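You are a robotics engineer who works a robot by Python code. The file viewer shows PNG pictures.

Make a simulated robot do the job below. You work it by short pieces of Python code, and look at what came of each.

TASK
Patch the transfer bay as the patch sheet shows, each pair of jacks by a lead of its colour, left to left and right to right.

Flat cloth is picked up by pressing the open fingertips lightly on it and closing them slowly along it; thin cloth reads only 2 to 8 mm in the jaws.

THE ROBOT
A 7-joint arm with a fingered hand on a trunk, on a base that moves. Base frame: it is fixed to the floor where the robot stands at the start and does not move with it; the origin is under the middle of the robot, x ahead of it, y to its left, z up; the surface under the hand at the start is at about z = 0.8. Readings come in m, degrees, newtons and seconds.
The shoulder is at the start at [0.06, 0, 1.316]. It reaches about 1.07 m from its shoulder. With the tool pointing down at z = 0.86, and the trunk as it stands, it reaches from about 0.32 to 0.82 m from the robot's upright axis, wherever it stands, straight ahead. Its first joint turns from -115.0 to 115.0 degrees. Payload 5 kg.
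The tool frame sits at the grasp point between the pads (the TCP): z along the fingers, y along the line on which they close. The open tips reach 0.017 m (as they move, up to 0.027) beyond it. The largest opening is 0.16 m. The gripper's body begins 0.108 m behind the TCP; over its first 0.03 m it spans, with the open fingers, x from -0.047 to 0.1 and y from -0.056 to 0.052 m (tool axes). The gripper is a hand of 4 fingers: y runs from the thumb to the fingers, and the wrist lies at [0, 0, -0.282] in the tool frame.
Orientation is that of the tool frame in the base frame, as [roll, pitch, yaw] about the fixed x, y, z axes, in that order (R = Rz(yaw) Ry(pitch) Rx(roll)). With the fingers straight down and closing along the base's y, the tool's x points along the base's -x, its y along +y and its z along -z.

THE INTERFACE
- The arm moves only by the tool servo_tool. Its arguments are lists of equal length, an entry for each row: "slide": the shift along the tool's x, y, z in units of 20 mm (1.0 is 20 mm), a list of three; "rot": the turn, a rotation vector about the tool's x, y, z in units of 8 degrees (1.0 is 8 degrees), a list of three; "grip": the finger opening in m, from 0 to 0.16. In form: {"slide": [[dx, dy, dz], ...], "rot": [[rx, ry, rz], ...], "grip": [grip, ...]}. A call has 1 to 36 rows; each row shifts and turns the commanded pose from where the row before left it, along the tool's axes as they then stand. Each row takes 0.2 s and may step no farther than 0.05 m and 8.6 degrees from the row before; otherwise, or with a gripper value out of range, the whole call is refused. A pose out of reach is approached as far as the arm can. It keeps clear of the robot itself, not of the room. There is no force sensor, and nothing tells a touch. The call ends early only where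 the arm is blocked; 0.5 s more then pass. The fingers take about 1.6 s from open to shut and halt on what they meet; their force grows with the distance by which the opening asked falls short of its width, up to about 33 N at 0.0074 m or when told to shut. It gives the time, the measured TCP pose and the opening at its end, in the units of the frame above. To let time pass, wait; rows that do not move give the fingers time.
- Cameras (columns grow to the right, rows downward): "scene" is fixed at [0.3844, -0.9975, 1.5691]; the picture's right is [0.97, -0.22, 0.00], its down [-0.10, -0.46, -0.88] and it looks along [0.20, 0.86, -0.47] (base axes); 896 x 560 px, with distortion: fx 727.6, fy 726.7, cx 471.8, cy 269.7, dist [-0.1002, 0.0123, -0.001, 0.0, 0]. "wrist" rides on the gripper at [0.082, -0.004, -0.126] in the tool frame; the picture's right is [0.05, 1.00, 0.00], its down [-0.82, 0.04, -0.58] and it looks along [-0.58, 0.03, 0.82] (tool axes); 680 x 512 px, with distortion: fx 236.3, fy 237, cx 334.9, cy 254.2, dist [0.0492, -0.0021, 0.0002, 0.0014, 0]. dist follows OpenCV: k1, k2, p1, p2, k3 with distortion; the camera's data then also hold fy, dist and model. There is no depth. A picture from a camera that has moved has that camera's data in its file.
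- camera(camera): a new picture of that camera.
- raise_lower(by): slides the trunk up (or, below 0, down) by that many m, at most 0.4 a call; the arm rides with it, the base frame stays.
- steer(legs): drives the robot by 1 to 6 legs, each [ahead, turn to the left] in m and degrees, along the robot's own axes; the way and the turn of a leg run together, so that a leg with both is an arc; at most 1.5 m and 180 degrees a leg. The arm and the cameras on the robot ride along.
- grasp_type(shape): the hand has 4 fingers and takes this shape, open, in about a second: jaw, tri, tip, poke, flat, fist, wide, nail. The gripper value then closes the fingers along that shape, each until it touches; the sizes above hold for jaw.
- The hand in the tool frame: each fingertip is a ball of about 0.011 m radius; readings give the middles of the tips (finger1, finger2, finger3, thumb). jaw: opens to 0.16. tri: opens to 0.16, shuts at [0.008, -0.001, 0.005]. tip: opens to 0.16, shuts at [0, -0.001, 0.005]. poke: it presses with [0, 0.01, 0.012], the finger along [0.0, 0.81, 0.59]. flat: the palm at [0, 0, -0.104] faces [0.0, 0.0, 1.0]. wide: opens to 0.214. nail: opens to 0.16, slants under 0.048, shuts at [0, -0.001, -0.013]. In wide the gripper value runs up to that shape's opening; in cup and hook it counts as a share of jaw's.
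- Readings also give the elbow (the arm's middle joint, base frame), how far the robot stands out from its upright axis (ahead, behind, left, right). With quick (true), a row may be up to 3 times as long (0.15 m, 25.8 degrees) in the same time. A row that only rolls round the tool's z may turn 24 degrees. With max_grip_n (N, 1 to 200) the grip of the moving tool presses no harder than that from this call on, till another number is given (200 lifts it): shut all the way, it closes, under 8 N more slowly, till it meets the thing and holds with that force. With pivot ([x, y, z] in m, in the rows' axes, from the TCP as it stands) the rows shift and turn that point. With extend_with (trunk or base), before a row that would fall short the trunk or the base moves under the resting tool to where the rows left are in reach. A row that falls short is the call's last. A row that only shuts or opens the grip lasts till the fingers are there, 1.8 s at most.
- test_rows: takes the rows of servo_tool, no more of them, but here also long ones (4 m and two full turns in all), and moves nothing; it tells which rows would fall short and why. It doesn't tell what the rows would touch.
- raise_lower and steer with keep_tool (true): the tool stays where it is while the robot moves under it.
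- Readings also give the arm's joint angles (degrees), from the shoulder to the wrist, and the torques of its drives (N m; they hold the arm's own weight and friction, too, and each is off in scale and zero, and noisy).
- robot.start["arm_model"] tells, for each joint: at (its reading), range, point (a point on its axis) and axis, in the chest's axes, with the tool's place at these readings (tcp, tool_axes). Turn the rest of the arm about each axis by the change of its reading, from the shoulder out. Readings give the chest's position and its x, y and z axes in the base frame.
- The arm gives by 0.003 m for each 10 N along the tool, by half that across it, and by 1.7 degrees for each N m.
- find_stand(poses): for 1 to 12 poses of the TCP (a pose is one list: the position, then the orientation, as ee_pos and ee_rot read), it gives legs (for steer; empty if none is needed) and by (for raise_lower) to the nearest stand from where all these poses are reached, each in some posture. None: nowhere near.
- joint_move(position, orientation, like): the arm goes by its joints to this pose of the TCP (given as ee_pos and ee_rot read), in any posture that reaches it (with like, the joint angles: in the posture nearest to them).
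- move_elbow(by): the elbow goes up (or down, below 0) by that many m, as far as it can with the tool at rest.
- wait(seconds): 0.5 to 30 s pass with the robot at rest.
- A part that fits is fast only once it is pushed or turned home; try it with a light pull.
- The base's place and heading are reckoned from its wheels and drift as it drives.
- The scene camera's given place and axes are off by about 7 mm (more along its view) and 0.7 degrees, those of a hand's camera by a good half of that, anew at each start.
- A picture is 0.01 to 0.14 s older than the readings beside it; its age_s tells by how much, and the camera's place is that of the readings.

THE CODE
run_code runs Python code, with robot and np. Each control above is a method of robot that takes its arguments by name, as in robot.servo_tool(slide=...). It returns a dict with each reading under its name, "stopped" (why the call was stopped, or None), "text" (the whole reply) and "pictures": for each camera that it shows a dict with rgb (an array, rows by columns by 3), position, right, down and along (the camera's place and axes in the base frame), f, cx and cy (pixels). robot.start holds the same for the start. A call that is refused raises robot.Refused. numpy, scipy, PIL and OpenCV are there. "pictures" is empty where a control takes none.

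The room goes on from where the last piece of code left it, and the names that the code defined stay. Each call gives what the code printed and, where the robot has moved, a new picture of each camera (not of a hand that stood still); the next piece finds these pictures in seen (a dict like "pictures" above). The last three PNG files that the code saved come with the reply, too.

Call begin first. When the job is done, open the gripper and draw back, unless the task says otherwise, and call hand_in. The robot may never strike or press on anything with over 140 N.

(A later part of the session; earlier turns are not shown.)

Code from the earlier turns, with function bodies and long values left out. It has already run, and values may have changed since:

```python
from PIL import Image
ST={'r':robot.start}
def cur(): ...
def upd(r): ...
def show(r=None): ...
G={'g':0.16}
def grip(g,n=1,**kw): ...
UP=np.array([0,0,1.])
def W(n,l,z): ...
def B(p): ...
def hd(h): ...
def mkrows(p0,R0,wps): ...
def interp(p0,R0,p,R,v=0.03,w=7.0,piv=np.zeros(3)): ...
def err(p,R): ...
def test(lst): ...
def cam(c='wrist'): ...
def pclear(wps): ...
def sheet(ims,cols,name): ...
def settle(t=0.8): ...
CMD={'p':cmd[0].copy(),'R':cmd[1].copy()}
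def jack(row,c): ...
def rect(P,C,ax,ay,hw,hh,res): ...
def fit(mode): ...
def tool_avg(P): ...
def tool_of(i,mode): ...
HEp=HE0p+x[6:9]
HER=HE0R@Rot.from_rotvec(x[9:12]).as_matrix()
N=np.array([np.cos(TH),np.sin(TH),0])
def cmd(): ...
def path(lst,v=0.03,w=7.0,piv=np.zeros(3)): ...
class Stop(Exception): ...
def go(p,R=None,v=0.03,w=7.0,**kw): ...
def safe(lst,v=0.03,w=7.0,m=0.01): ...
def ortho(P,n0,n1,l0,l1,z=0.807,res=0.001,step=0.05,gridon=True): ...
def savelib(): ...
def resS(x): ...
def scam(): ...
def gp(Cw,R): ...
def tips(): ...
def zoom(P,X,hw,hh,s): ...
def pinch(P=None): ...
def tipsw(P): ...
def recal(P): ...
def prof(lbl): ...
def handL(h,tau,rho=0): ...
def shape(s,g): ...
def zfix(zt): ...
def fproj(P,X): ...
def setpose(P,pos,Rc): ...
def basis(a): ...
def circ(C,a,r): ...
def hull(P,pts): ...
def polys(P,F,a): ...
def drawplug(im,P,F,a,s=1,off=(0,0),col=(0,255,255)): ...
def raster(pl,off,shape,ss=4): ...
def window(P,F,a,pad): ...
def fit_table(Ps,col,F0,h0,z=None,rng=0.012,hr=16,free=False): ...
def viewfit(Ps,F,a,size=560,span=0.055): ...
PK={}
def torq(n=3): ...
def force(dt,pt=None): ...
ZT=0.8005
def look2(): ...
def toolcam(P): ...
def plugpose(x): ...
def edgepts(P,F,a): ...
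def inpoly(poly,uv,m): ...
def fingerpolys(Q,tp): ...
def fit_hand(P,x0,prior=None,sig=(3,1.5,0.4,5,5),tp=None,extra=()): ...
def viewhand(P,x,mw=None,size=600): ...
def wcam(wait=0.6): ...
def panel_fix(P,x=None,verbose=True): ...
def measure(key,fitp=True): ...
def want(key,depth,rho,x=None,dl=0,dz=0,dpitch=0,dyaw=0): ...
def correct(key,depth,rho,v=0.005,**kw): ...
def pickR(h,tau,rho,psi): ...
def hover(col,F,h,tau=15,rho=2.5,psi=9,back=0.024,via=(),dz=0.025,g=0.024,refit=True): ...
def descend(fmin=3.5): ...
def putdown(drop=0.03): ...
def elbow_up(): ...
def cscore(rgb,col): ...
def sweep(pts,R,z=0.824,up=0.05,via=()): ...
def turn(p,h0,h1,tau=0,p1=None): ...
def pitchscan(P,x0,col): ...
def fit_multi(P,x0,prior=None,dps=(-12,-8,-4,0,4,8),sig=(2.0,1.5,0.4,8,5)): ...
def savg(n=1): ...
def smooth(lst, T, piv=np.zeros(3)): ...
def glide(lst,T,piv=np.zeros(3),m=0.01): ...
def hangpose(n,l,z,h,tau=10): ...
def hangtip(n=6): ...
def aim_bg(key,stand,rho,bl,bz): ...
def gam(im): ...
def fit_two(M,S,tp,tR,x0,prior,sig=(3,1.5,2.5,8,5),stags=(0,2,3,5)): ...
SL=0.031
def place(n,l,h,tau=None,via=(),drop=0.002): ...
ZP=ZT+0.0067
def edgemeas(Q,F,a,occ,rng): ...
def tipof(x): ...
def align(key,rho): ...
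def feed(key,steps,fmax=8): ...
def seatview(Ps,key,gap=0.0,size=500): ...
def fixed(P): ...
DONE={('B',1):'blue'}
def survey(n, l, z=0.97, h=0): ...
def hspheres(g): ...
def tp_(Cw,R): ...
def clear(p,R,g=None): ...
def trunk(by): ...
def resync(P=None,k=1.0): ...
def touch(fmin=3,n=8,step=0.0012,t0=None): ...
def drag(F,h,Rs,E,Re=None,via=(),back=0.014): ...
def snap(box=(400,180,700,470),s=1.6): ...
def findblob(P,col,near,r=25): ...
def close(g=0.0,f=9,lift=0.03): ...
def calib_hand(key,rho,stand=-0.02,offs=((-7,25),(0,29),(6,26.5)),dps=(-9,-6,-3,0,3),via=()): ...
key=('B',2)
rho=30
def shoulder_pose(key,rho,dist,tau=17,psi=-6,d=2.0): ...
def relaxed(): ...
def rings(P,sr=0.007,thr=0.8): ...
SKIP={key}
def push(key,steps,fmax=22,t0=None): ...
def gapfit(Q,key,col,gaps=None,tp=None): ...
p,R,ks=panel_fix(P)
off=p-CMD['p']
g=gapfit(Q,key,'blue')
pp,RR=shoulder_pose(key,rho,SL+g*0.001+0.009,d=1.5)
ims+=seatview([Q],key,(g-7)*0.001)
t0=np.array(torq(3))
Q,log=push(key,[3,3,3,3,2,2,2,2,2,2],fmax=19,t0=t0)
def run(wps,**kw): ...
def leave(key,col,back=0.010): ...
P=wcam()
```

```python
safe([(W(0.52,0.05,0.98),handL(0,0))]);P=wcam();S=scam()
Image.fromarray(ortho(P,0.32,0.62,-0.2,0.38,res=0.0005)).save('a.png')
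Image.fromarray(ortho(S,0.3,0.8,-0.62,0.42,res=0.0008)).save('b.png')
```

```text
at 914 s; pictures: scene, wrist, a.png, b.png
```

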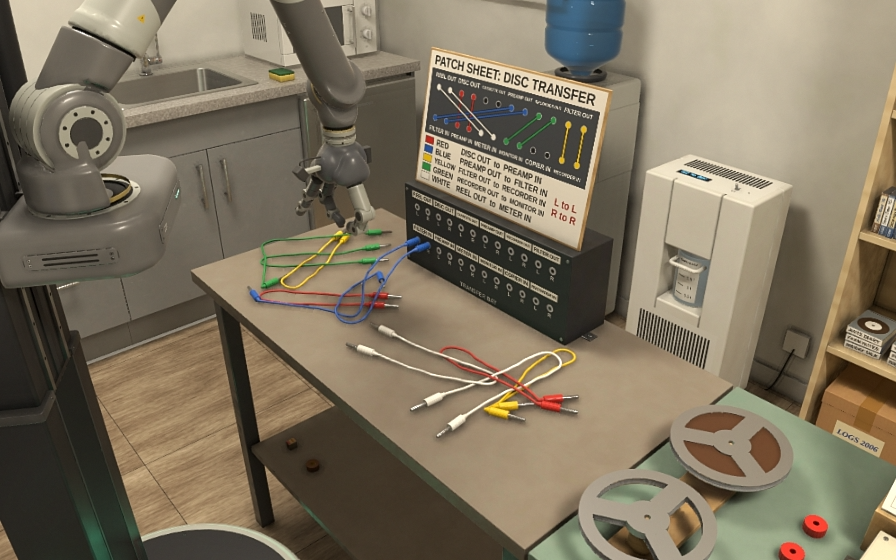

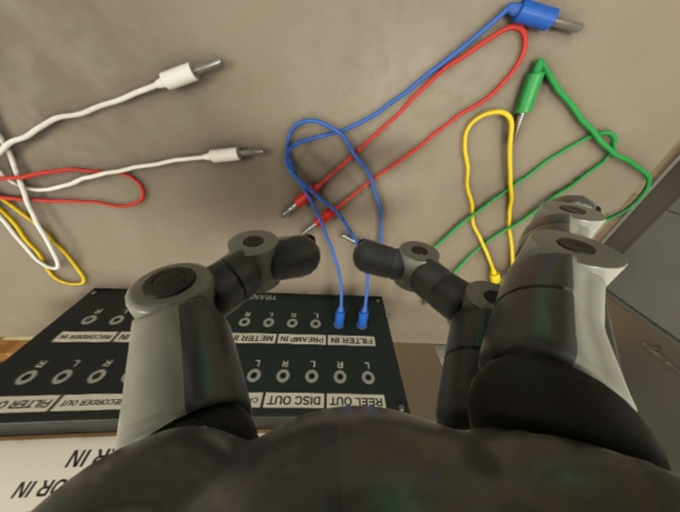

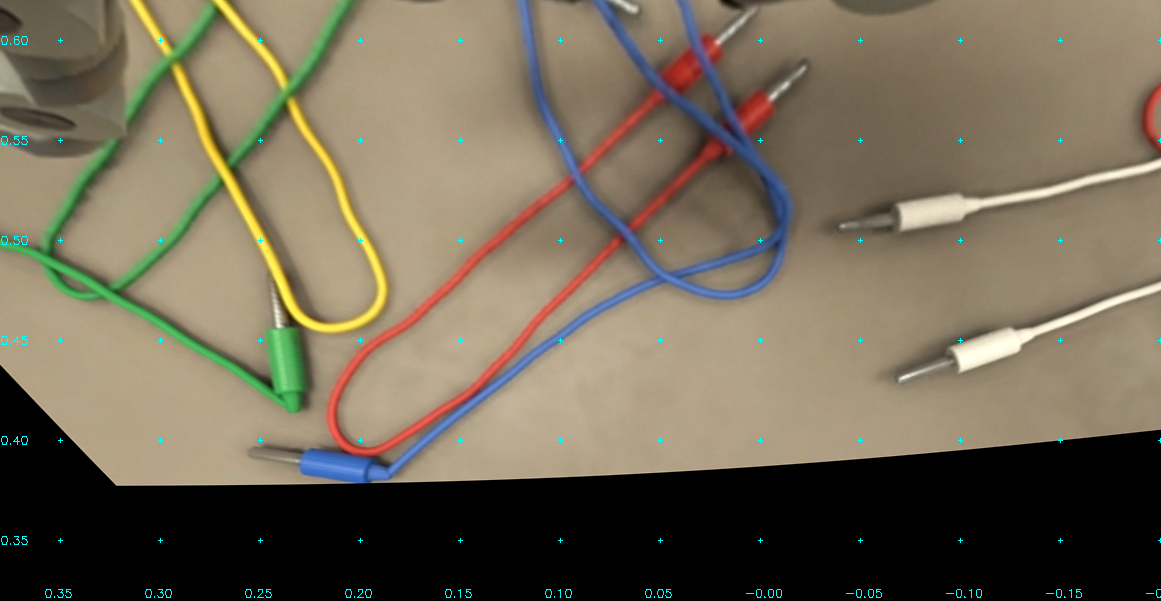

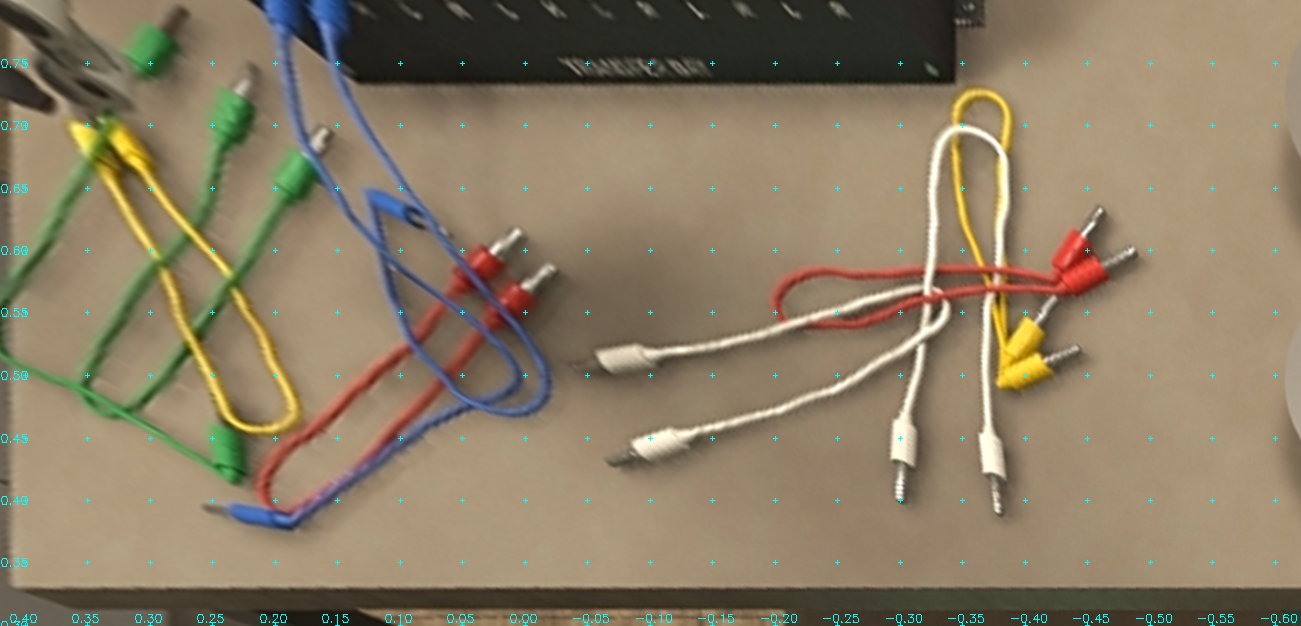

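```python
shape('tip',0.004)
ims=sweep([(0.468,-0.043),(0.47,0.055)],handL(-90,0),z=0.8228,up=0.09,via=turn(W(0.48,-0.04,0.97),0,-90))
safe([(W(0.50,0.0,0.96),handL(-45,0)),(W(0.56,0.0,0.96),handL(0,0))]);P=wcam()
Image.fromarray(ortho(P,0.35,0.7,-0.2,0.3,res=0.0005)).save('b.png');sheet(ims,2,'a.png')
```

```text
down [ 1.5522  1.6352 -0.9502] f [ 0.6  0.4 -3.1]
at 940 s; pictures: scene, wrist, b.png, a.png
```

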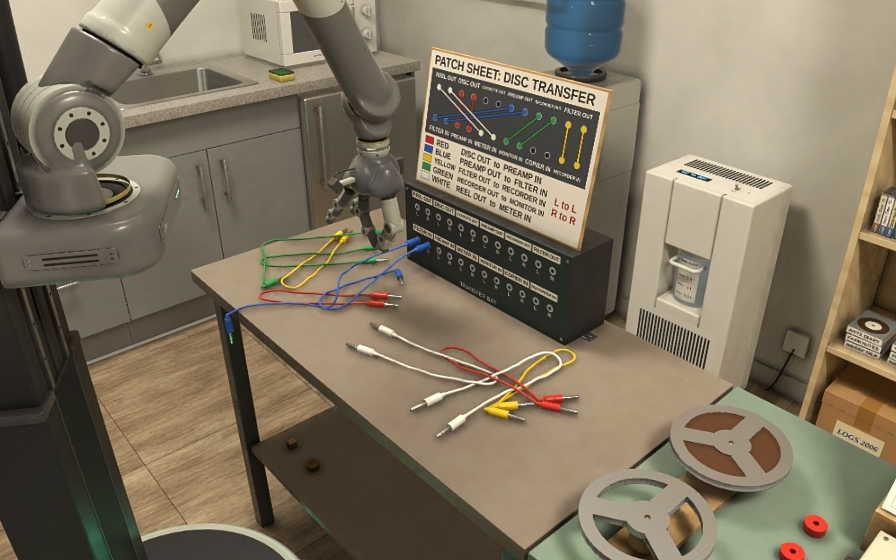

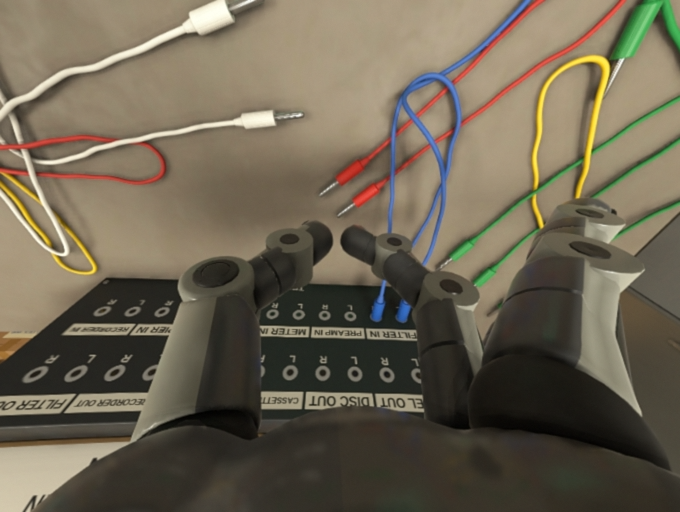

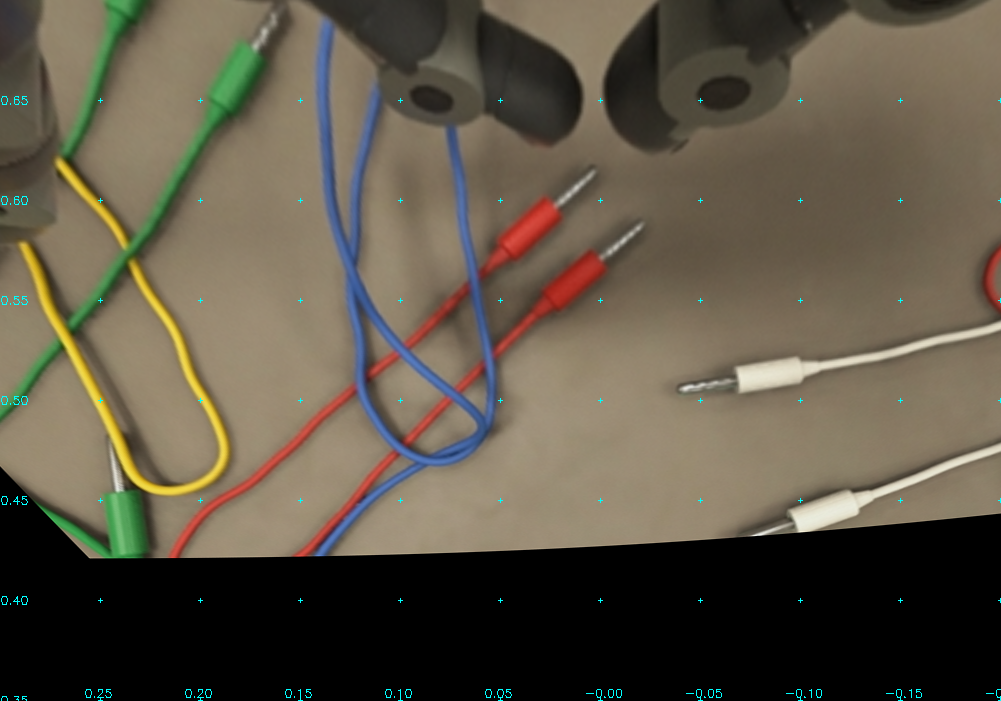

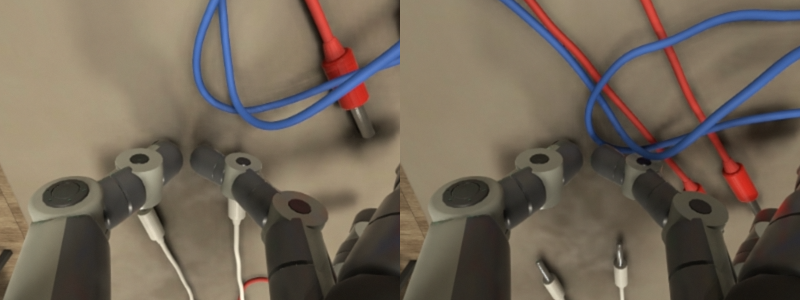

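```python
import inspect
show()
P=wcam(); S=scam()
from PIL import Image
Image.fromarray(S['rgb']).save('s.png'); Image.fromarray(P['rgb']).save('w.png')
```

```text
crop (rgb, box, s, name)
Kof (P)
Rof (P)
ray (P, uv)
proj (P, X)
onz (P, uv, z)
tri (obs)
Rr (rpy)
rpy (R)
cur ()
upd (r)
show (r=None)
grip (g, n=1, **kw)
fk (q, chest=None)
W (n, l, z)
B (p)
hd (h)
hand (h, tau, rho=0)
mkrows (p0, R0, wps)
interp (p0, R0, p, R, v=0.03, w=7.0, piv=array([0., 0., 0.]))
run (wps, **kw)
err (p, R)
go (p, R=None, v=0.03, w=7.0, **kw)
path (lst, v=0.03, w=7.0, piv=array([0., 0., 0.]))
test (lst)
cam (c='wrist')
hspheres (g)
clear (p, R, g=None)
pclear (wps)
sheet (ims, cols, name)
settle (t=0.8)
cmd ()
least_squares (fun, x0, jac='2-point', bounds=(-inf, inf), method='trf', ftol=1e-08, xtol=1e-08, gtol=1e-08, x_scale=None, loss='linear', f_scale=1.0, diff_step=None, tr_solver=None, tr_options=None, jac_sparsity=None, max_nfev=None, verbose=0, args=(), kwargs=None, callback=None, workers=None)
map_coordinates (input, coordinates, output=None, order=3, mode='constant', cval=0.0, prefilter=True)
gaussian_filter (input, sigma, order=0, output=None, mode='reflect', cval=0.0, truncate=4.0, *, radius=None, axes=None)
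jack (row, c)
rect (P, C, ax, ay, hw, hh, res)
rings (P, sr=0.007, thr=0.8)
setpose (P, pos, Rc)
grid (g, keys)
tool_of (i, mode)
fit (mode)
tool_avg (P)
_to (i, mode)
_grid (g, keys)
safe (lst, v=0.03, w=7.0, m=0.01)
wcam (wait=0.6)
ortho (P, n0, n1, l0, l1, z=0.807, res=0.001, step=0.05, gridon=True)
savelib ()
resS (x)
scam ()
gp (Cw, R)
tips ()
drawplug (im, P, F, a, s=1, off=(0, 0), col=(0, 255, 255))
zoom (P, X, hw, hh, s)
pinch (P=None)
tipsw (P)
recal (P)
prof (lbl)
handL (h, tau, rho=0)
shape (s, g)
zfix (zt)
sweep (pts, R, z=0.824, up=0.05, via=())
minimize (fun, x0, args=(), method=None, jac=None, hess=None, hessp=None, bounds=None, constraints=(), tol=None, callback=None, options=None)
fproj (P, X)
_sp (P, pos, Rc)
cscore (rgb, col)
basis (a)
circ (C, a, r)
hull (P, pts)
polys (P, F, a)
raster (pl, off, shape, ss=4)
window (P, F, a, pad)
fit_table (Ps, col, F0, h0, z=None, rng=0.012, hr=16, free=False)
viewfit (Ps, F, a, size=560, span=0.055)
resync (P=None, k=1.0)
descend (fmin=3.5)
torq (n=3)
force (dt, pt=None)
look2 ()
toolcam (P)
plugpose (x)
edgepts (P, F, a)
inpoly (poly, uv, m)
fingerpolys (Q, tp)
edgemeas (Q, F, a, occ, rng)
fit_hand (P, x0, prior=None, sig=(3, 1.5, 0.4, 5, 5), tp=None, extra=())
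viewhand (P, x, mw=None, size=600)
_wc (wait=0.6)
panel_fix (P, x=None, verbose=True)
measure (key, fitp=True)
want (key, depth, rho, x=None, dl=0, dz=0, dpitch=0, dyaw=0)
correct (key, depth, rho, v=0.005, **kw)
pickR (h, tau, rho, psi)
close (g=0.0, f=9, lift=0.03)
putdown (drop=0.03)
elbow_up ()
_cs (rgb, col)
turn (p, h0, h1, tau=0, p1=None)
pitchscan (P, x0, col)
fit_multi (P, x0, prior=None, dps=(-12, -8, -4, 0, 4, 8), sig=(2.0, 1.5, 0.4, 8, 5))
savg (n=1)
smooth (lst, T, piv=array([0., 0., 0.]))
glide (lst, T, piv=array([0., 0., 0.]), m=0.01)
hangpose (n, l, z, h, tau=10)
hangtip (n=6)
calib_hand (key, rho, stand=-0.02, offs=((-7, 25), (0, 29), (6, 26.5)), dps=(-9, -6, -3, 0, 3), via=())
aim_bg (key, stand, rho, bl, bz)
gam (im)
fit_two (M, S, tp, tR, x0, prior, sig=(3, 1.5, 2.5, 8, 5), stags=(0, 2, 3, 5))
place (n, l, h, tau=None, via=(), drop=0.002)
tipof (x)
align (key, rho)
feed (key, steps, fmax=8)
seatview (Ps, key, gap=0.0, size=500)
fixed (P)
survey (n, l, z=0.97, h=0)
_hs (g)
tp_ (Cw, R)
trunk (by)
touch (fmin=3, n=8, step=0.0012, t0=None)
drag (F, h, Rs, E, Re=None, via=(), back=0.014)
snap (box=(400, 180, 700, 470), s=1.6)
findblob (P, col, near, r=25)
shoulder_pose (key, rho, dist, tau=17, psi=-6, d=2.0)
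relaxed ()
_rings (P, sr=0.007, thr=0.8)
push (key, steps, fmax=22, t0=None)
gapfit (Q, key, col, gaps=None, tp=None)
leave (key, col, back=0.01)
t 939.7 p [0.4885, 0.2746, 0.9578] [179.6, 0.6, -149.9] g 0.0056 q [-30.4, 41.1, 2.5, 110.5, -11.0, 32.2, -93.5]
at 940 s; pictures: scene, wrist, s.png, w.png
```

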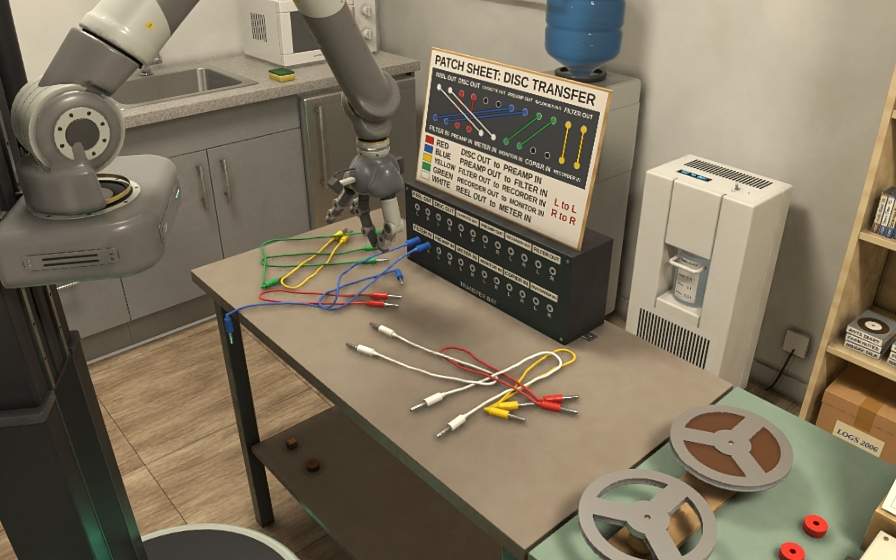

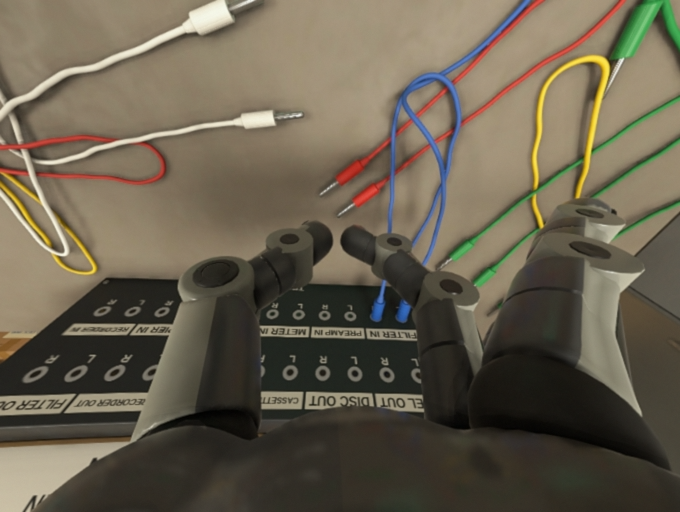

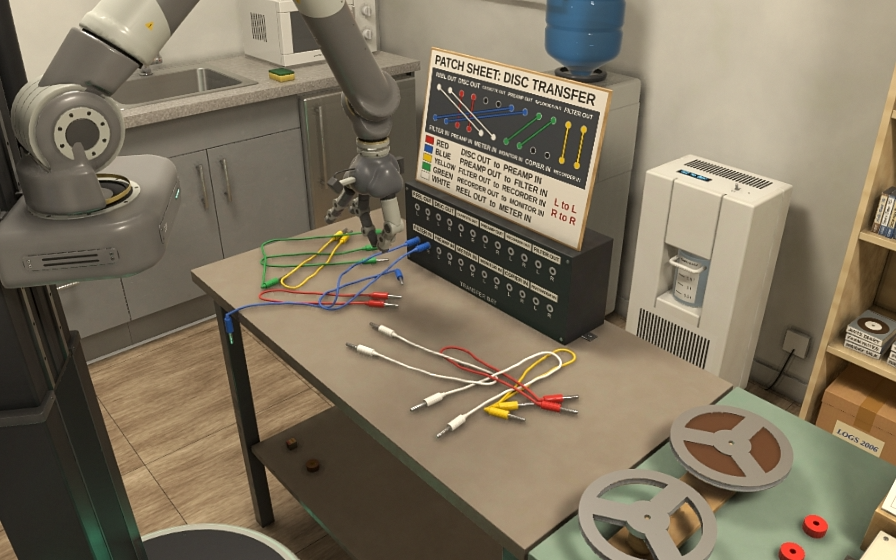

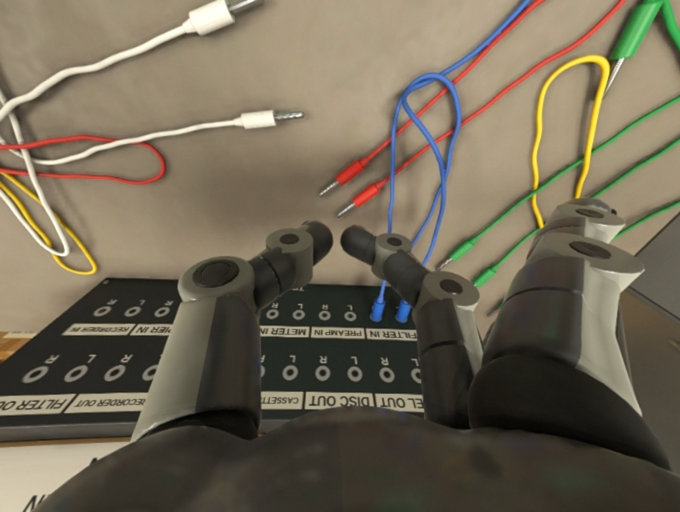

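```python
P=wcam(0);S=scam()
a=ortho(P,0.33,0.80,-0.15,0.42,res=0.0007);b=ortho(S,0.33,0.80,-0.15,0.42,res=0.0007)
sheet([a,b],2,'o.png')
```

```text
at 940 s; pictures: o.png
```

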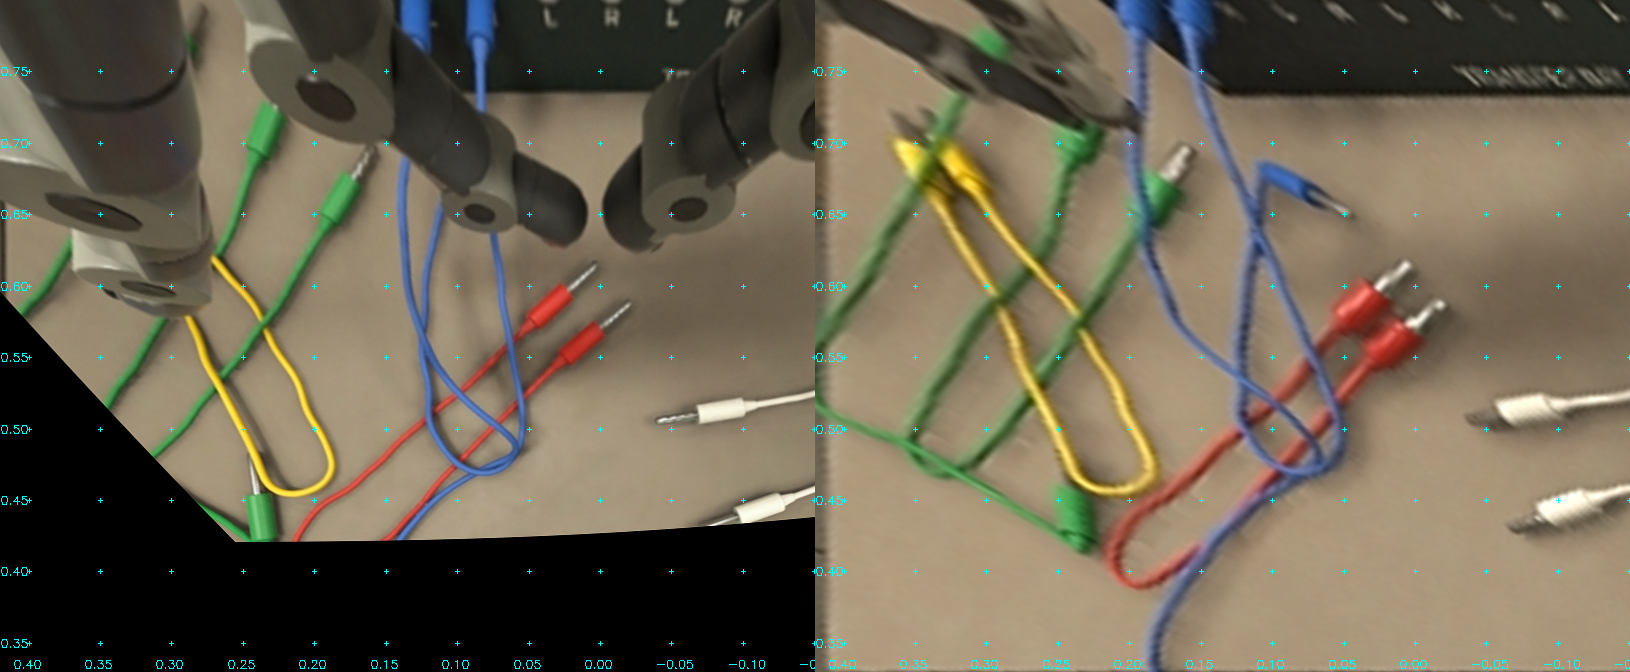

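```python
safe([survey(0.56,-0.30,z=0.90)]);P=wcam();resync(P)
a=ortho(P,0.35,0.78,-0.55,-0.02,res=0.0005)
Image.fromarray(gam(a)).save('o.png');show()
```

```text
Traceback (most recent call last):
  File "code87", line 2, in <module>
    safe([survey(0.56,-0.30,z=0.90)]);P=wcam();resync(P)
    ~~~~^^^^^^^^^^^^^^^^^^^^^^^^^^^^^
  File "code10", line 38, in safe
    if not t.startswith('every') or c[0]<m: raise Stop(str(c)+t)
                                            ^^^^^^^^^^^^^^^^^^^^
Stop: (0.0078, 'wr/sheet')every row is in reach
fingertips at the last pose, as now bent (base frame): [[0.58, 0.132, 0.913], [0.653, 0.047, 0.885], [0.628, 0.162, 0.894], [0.667, 0.023, 0.887]]
at 940 s; pictures: scene, wrist
```

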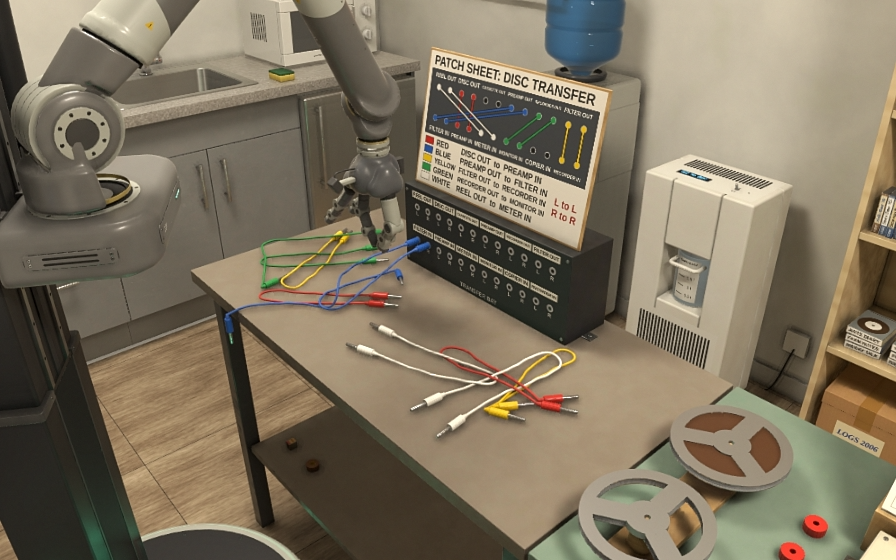

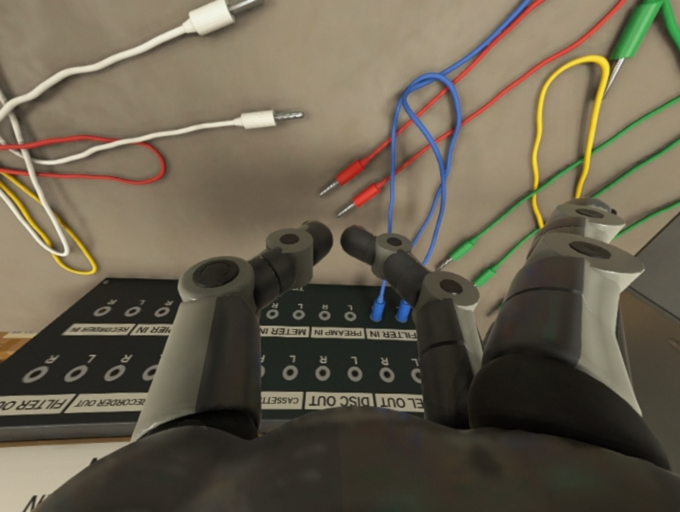

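```python
safe([(W(0.62,-0.33,0.885),handL(0,0))]);P=wcam();resync(P)
a=ortho(P,0.38,0.78,-0.55,-0.05,res=0.0005)
Image.fromarray(gam(a)).save('o.png');show()
```

```text
t 943.7 p [0.7053, 0.0196, 0.8815] [179.6, 0.6, -149.9] g 0.0056 q [1.5, 63.3, 4.6, 77.1, -17.5, 45.8, -127.1]
at 944 s; pictures: scene, wrist, o.png
```

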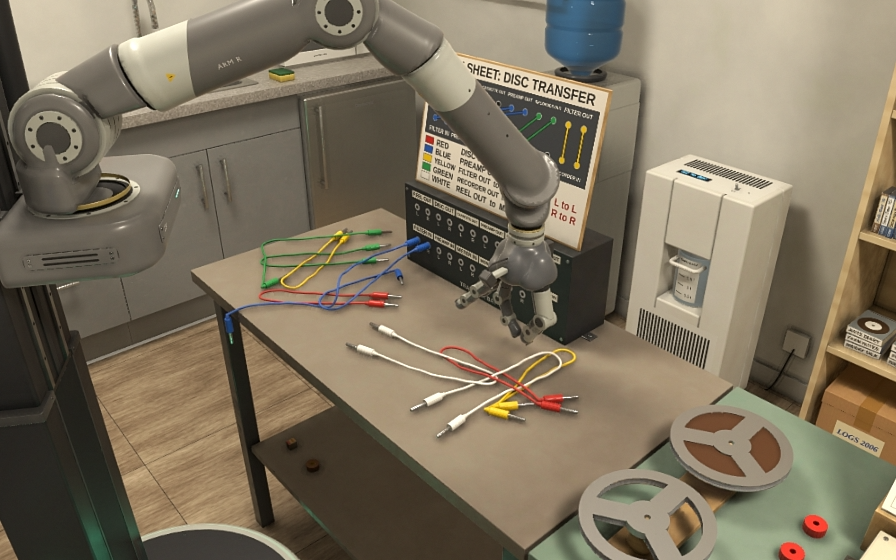

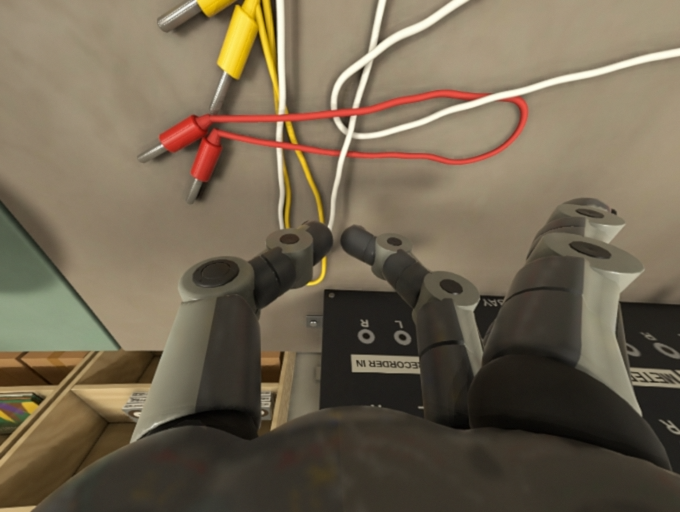

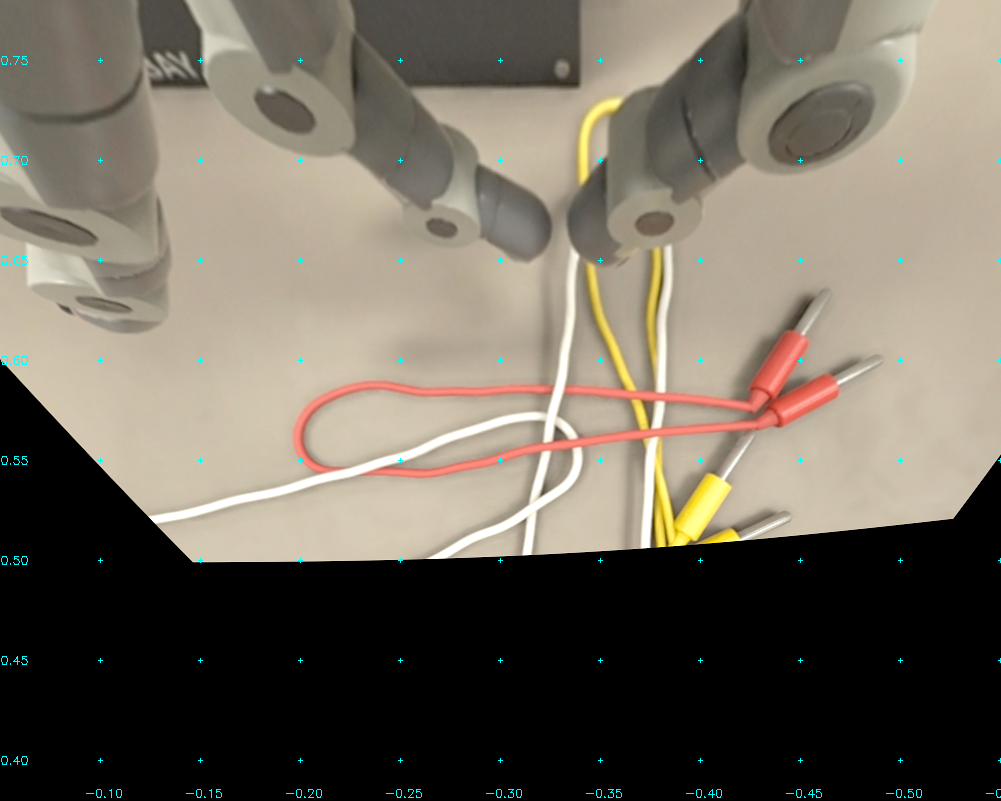

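```python
import time;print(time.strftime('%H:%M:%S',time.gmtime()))
p0=W(0.52,-0.12,0.93)
F=W(0.571,0.0,ZP);h=-43
Rs=handL(h-180,0,0)
C=F-hd(h)*0.014;C[2]=0.8205
safe([(p0,handL(-20,0))]+turn(p0,-20,h-180)+[tp_(C+UP*0.06,Rs),tp_(C+UP*0.035,Rs)])
P=wcam();resync(P,0.9)
F,h,c,a=fit_table([P],'red',F,h,rng=0.009,hr=8);print(B(F),h,c);show()
sheet([viewfit([P],F,a,450)],1,'o.png')
```

```text
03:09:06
[0.5698 0.0024 0.8072] -48.913739562997584 -0.8105890524570297
t 954.3 p [0.48, 0.2866, 0.8623] [-179.5, -0.2, -13.2] g 0.0056 q [-68.4, 64.9, -41.7, 106.7, 59.5, 46.0, 72.8]
Traceback (most recent call last):
  File "code89", line 10, in <module>
    sheet([viewfit([P],F,a,450)],1,'o.png')
    ~~~~~^^^^^^^^^^^^^^^^^^^^^^^^^^^^^^^^^^
  File "code5", line 24, in sheet
    h,w=ims[0].shape[:2];ims=list(ims)+[np.zeros_like(ims[0])]*(-len(ims)%cols)
        ^^^^^^^^^^^^
AttributeError: 'list' object has no attribute 'shape'
at 954 s; pictures: scene, wrist
```

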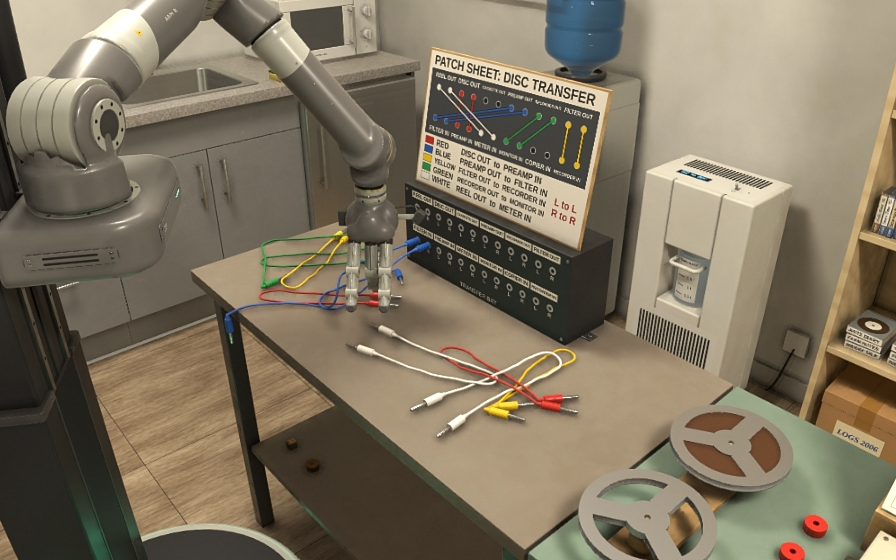

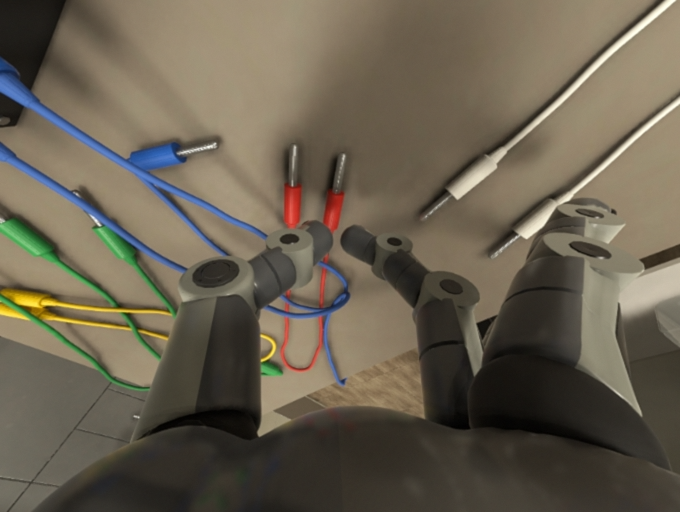

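```python
ims=drag(F,h,handL(h-180,0,0),(0.445,0.012),handL(-75-180,0,0))
sheet(ims,2,'o.png');print(elbow_up());resync();show()
```

```text
z 0.8253 0.825 [-0.   0.2 -1. ]
  z 0.8241 0.8238 [-0.6  0.1  0.6]
  z 0.8229 0.8224 [0.  0.1 0.7]
  z 0.8217 0.8219 [0.2 0.3 2.5]
  z 0.8205 0.8222 [0.6 0.8 2.5]
  z 0.8193 0.8201 [0.1 0.7 5.9]
[0.3015, 0.184, 1.5451]
t 979.1 p [0.3815, 0.2297, 0.8783] [-179.3, 0.2, -45.1] g 0.0038 q [-37.9, 45.3, -2.6, 127.5, 16.0, 7.9, 151.2]
at 979 s; pictures: scene, wrist, o.png
```

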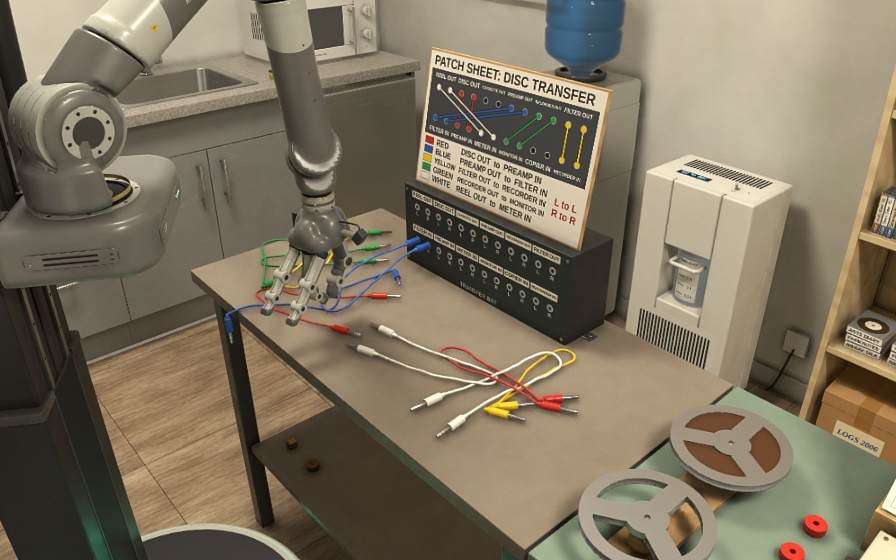

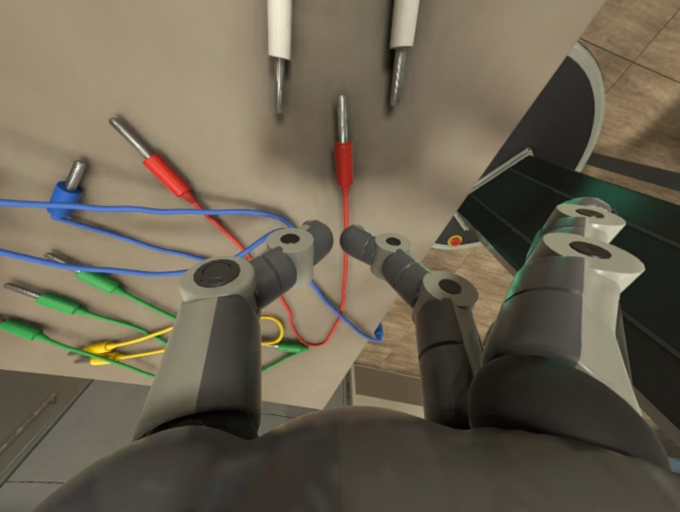

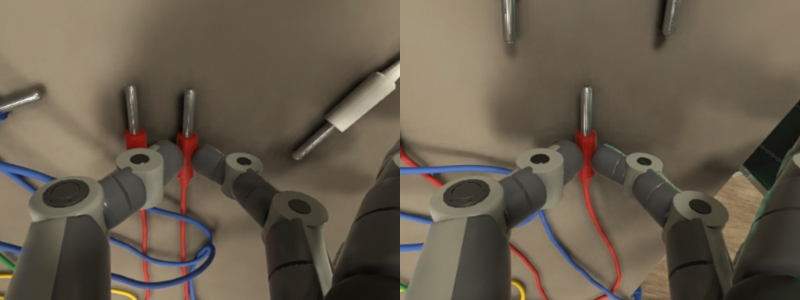

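```python
def look(col,F,h,Rs,via=(),rng=0.009,hr=16,dz=0.035):
    C=F-hd(h)*0.014;C[2]=0.8205
    safe(list(via)+[tp_(C+UP*(dz+0.025),Rs),tp_(C+UP*dz,Rs)],m=0.004)
    P=wcam();resync(P,0.9)
    F,h,c,a=fit_table([P],col,F,h,rng=rng,hr=hr);print('look',B(F),round(h,1),round(c,2))
    return F,h,c,viewfit([P],F,a,400)
F,h,c,v=look('red',W(0.597,0.023,ZP),-43,handL(-223,0,0))
if c<-0.6:
    ims=drag(F,h,handL(h-180,0,0),(0.60,-0.08),handL(-62-180,0,0))
    sheet(ims,2,'o.png')
sheet(v,1,'v.png');show()
```

```text
look [0.594  0.0261 0.8072] -41.5 -0.98
  z 0.8253 0.824 [ 0.6 -0.3  1.7]
  z 0.8241 0.8232 [0.4 0.1 1.1]
  z 0.8229 0.8237 [0.2 0.3 5.5]
t 999.0 p [0.5598, 0.2252, 0.8823] [-179.4, 0.3, -31.8] g 0.0044 q [-27.7, 54.0, -4.5, 99.6, 1.3, 30.6, 130.8]
at 999 s; pictures: scene, wrist, o.png, v.png
```

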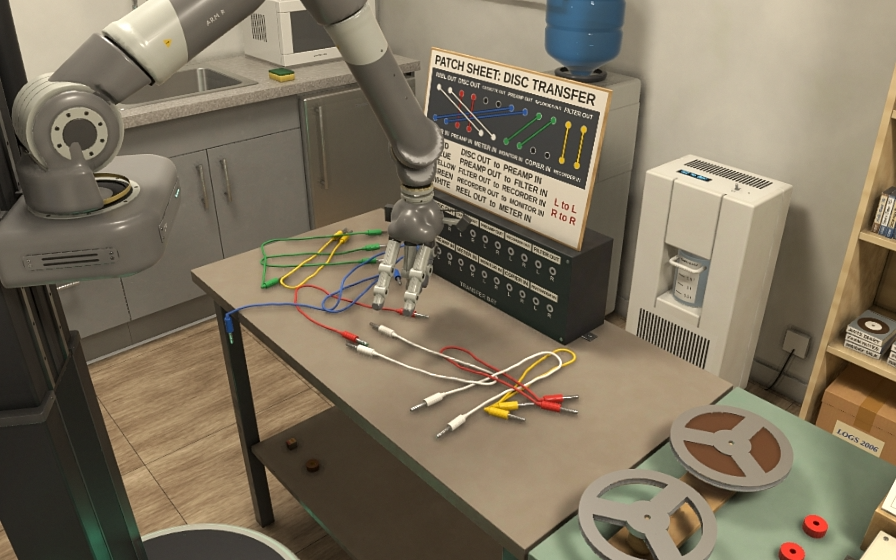

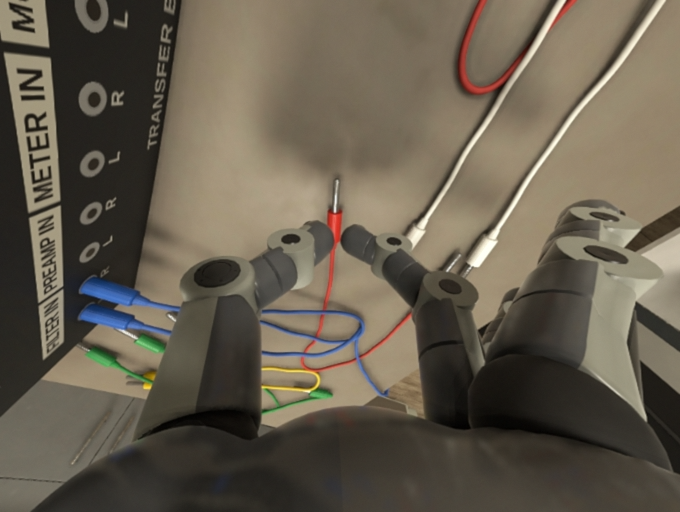

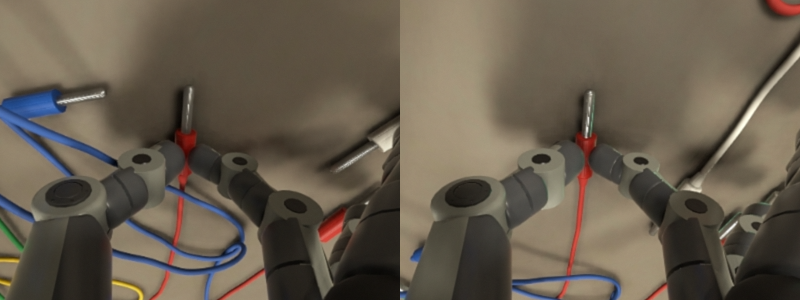

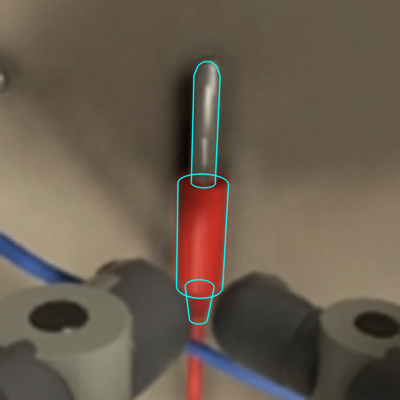

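```python
P=wcam(0);F,h,c,a=fit_table([P],'red',W(0.6066,-0.092,ZP),-62);print(B(F),h,c)
p0=W(0.57,-0.10,0.93)
safe([(p0,CMD['R'])]+turn(p0,-242,h+10));elbow_up();resync()
v=hover('red',F,h,tau=15,rho=3,psi=10,back=0.027)
sheet(v,1,'v.png');show();print(clear(*gp(F-hd(h)*0.027+UP*0.006,pickR(h,15,3,10)))[:5])
```

```text
[ 0.5928 -0.0698  0.8072] -59.10324923930089 -0.4561818325644696
fit [ 0.5935 -0.0713  0.8072] -62.0 -1.14 shift [ 0.6456 -1.4981  0.    ] off [ 0.7431 -0.7125  3.0584] [-43.6, 58.6, -12.1, 110.0, -29.2, 0.8, -3.4]
t 1013.7 p [0.5321, 0.2469, 0.8297] [176.1, 15.0, 159.9] g 0.0247 q [-43.6, 58.6, -12.1, 110.0, -29.2, 0.8, -3.4]
[(0.0004608750649267579, 'th/table'), (0.0008538765241822288, 'thk/table'), (0.0014526663109918347, 's1/table'), (0.001991460891316188, 'fi/table'), (0.007279877958691006, 'fik/table')]
at 1014 s; pictures: scene, wrist, v.png
```

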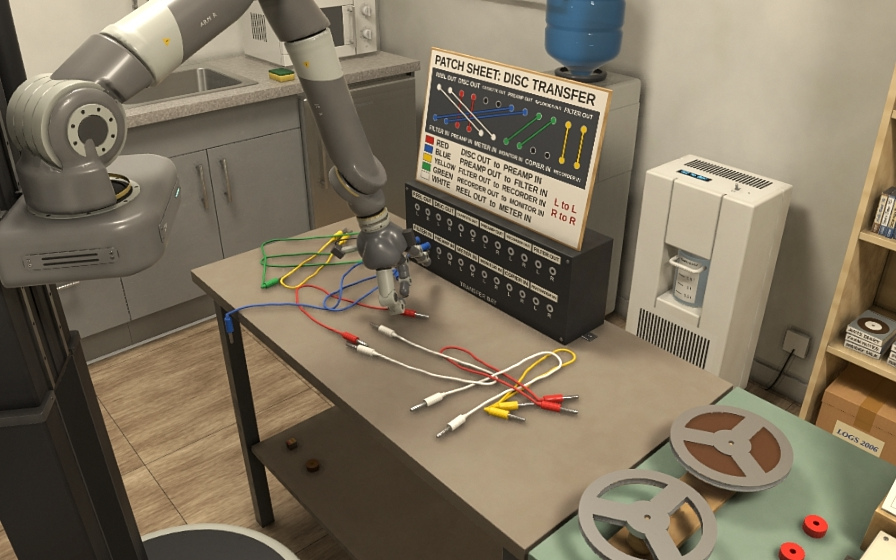

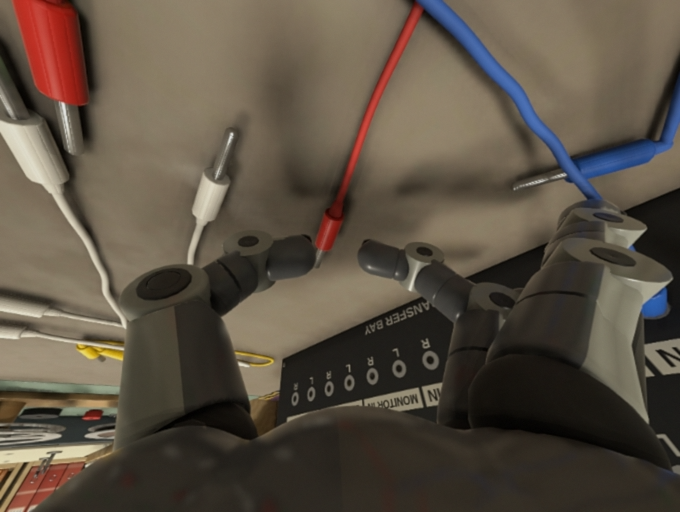

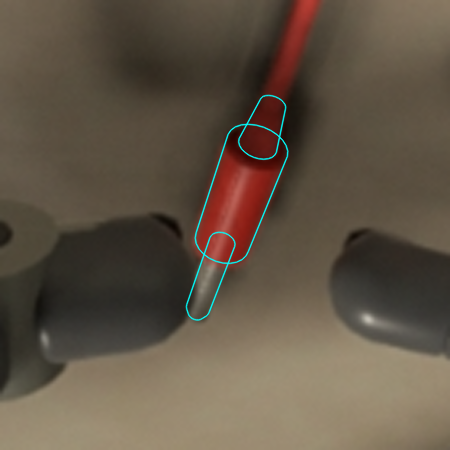

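```python
F,h=PK['F'],PK['h']
PK.update(psi=4,rho=3.5)
Cw=F-hd(h)*0.027;Cw[2]=ZT+0.013
go(*gp(Cw+UP*0.025,pickR(h,15,3.5,4)),v=0.006,w=2);P=wcam();PK['d']=P['tp']-CMD['p']
v=descend();sheet(v,1,'v.png');show()
```

```text
z 0.8151 cmd 0.8145 f [ 0.7 -1.1 -1.7]
  z 0.8141 cmd 0.8133 f [-0.1  0.2 -1.4]
  z 0.8142 cmd 0.8121 f [ 0.7 -0.3  1.5]
  z 0.814 cmd 0.8109 f [ 0.2 -1.   4.1]
pinch-aim [-0.3  0.2  0.5]
t 1025.1 p [0.5322, 0.247, 0.8014] [176.1, 14.7, 151.0] g 0.0249 q [-44.6, 63.0, -12.6, 106.1, -24.5, 2.8, 1.3]
at 1025 s; pictures: scene, wrist, v.png
```

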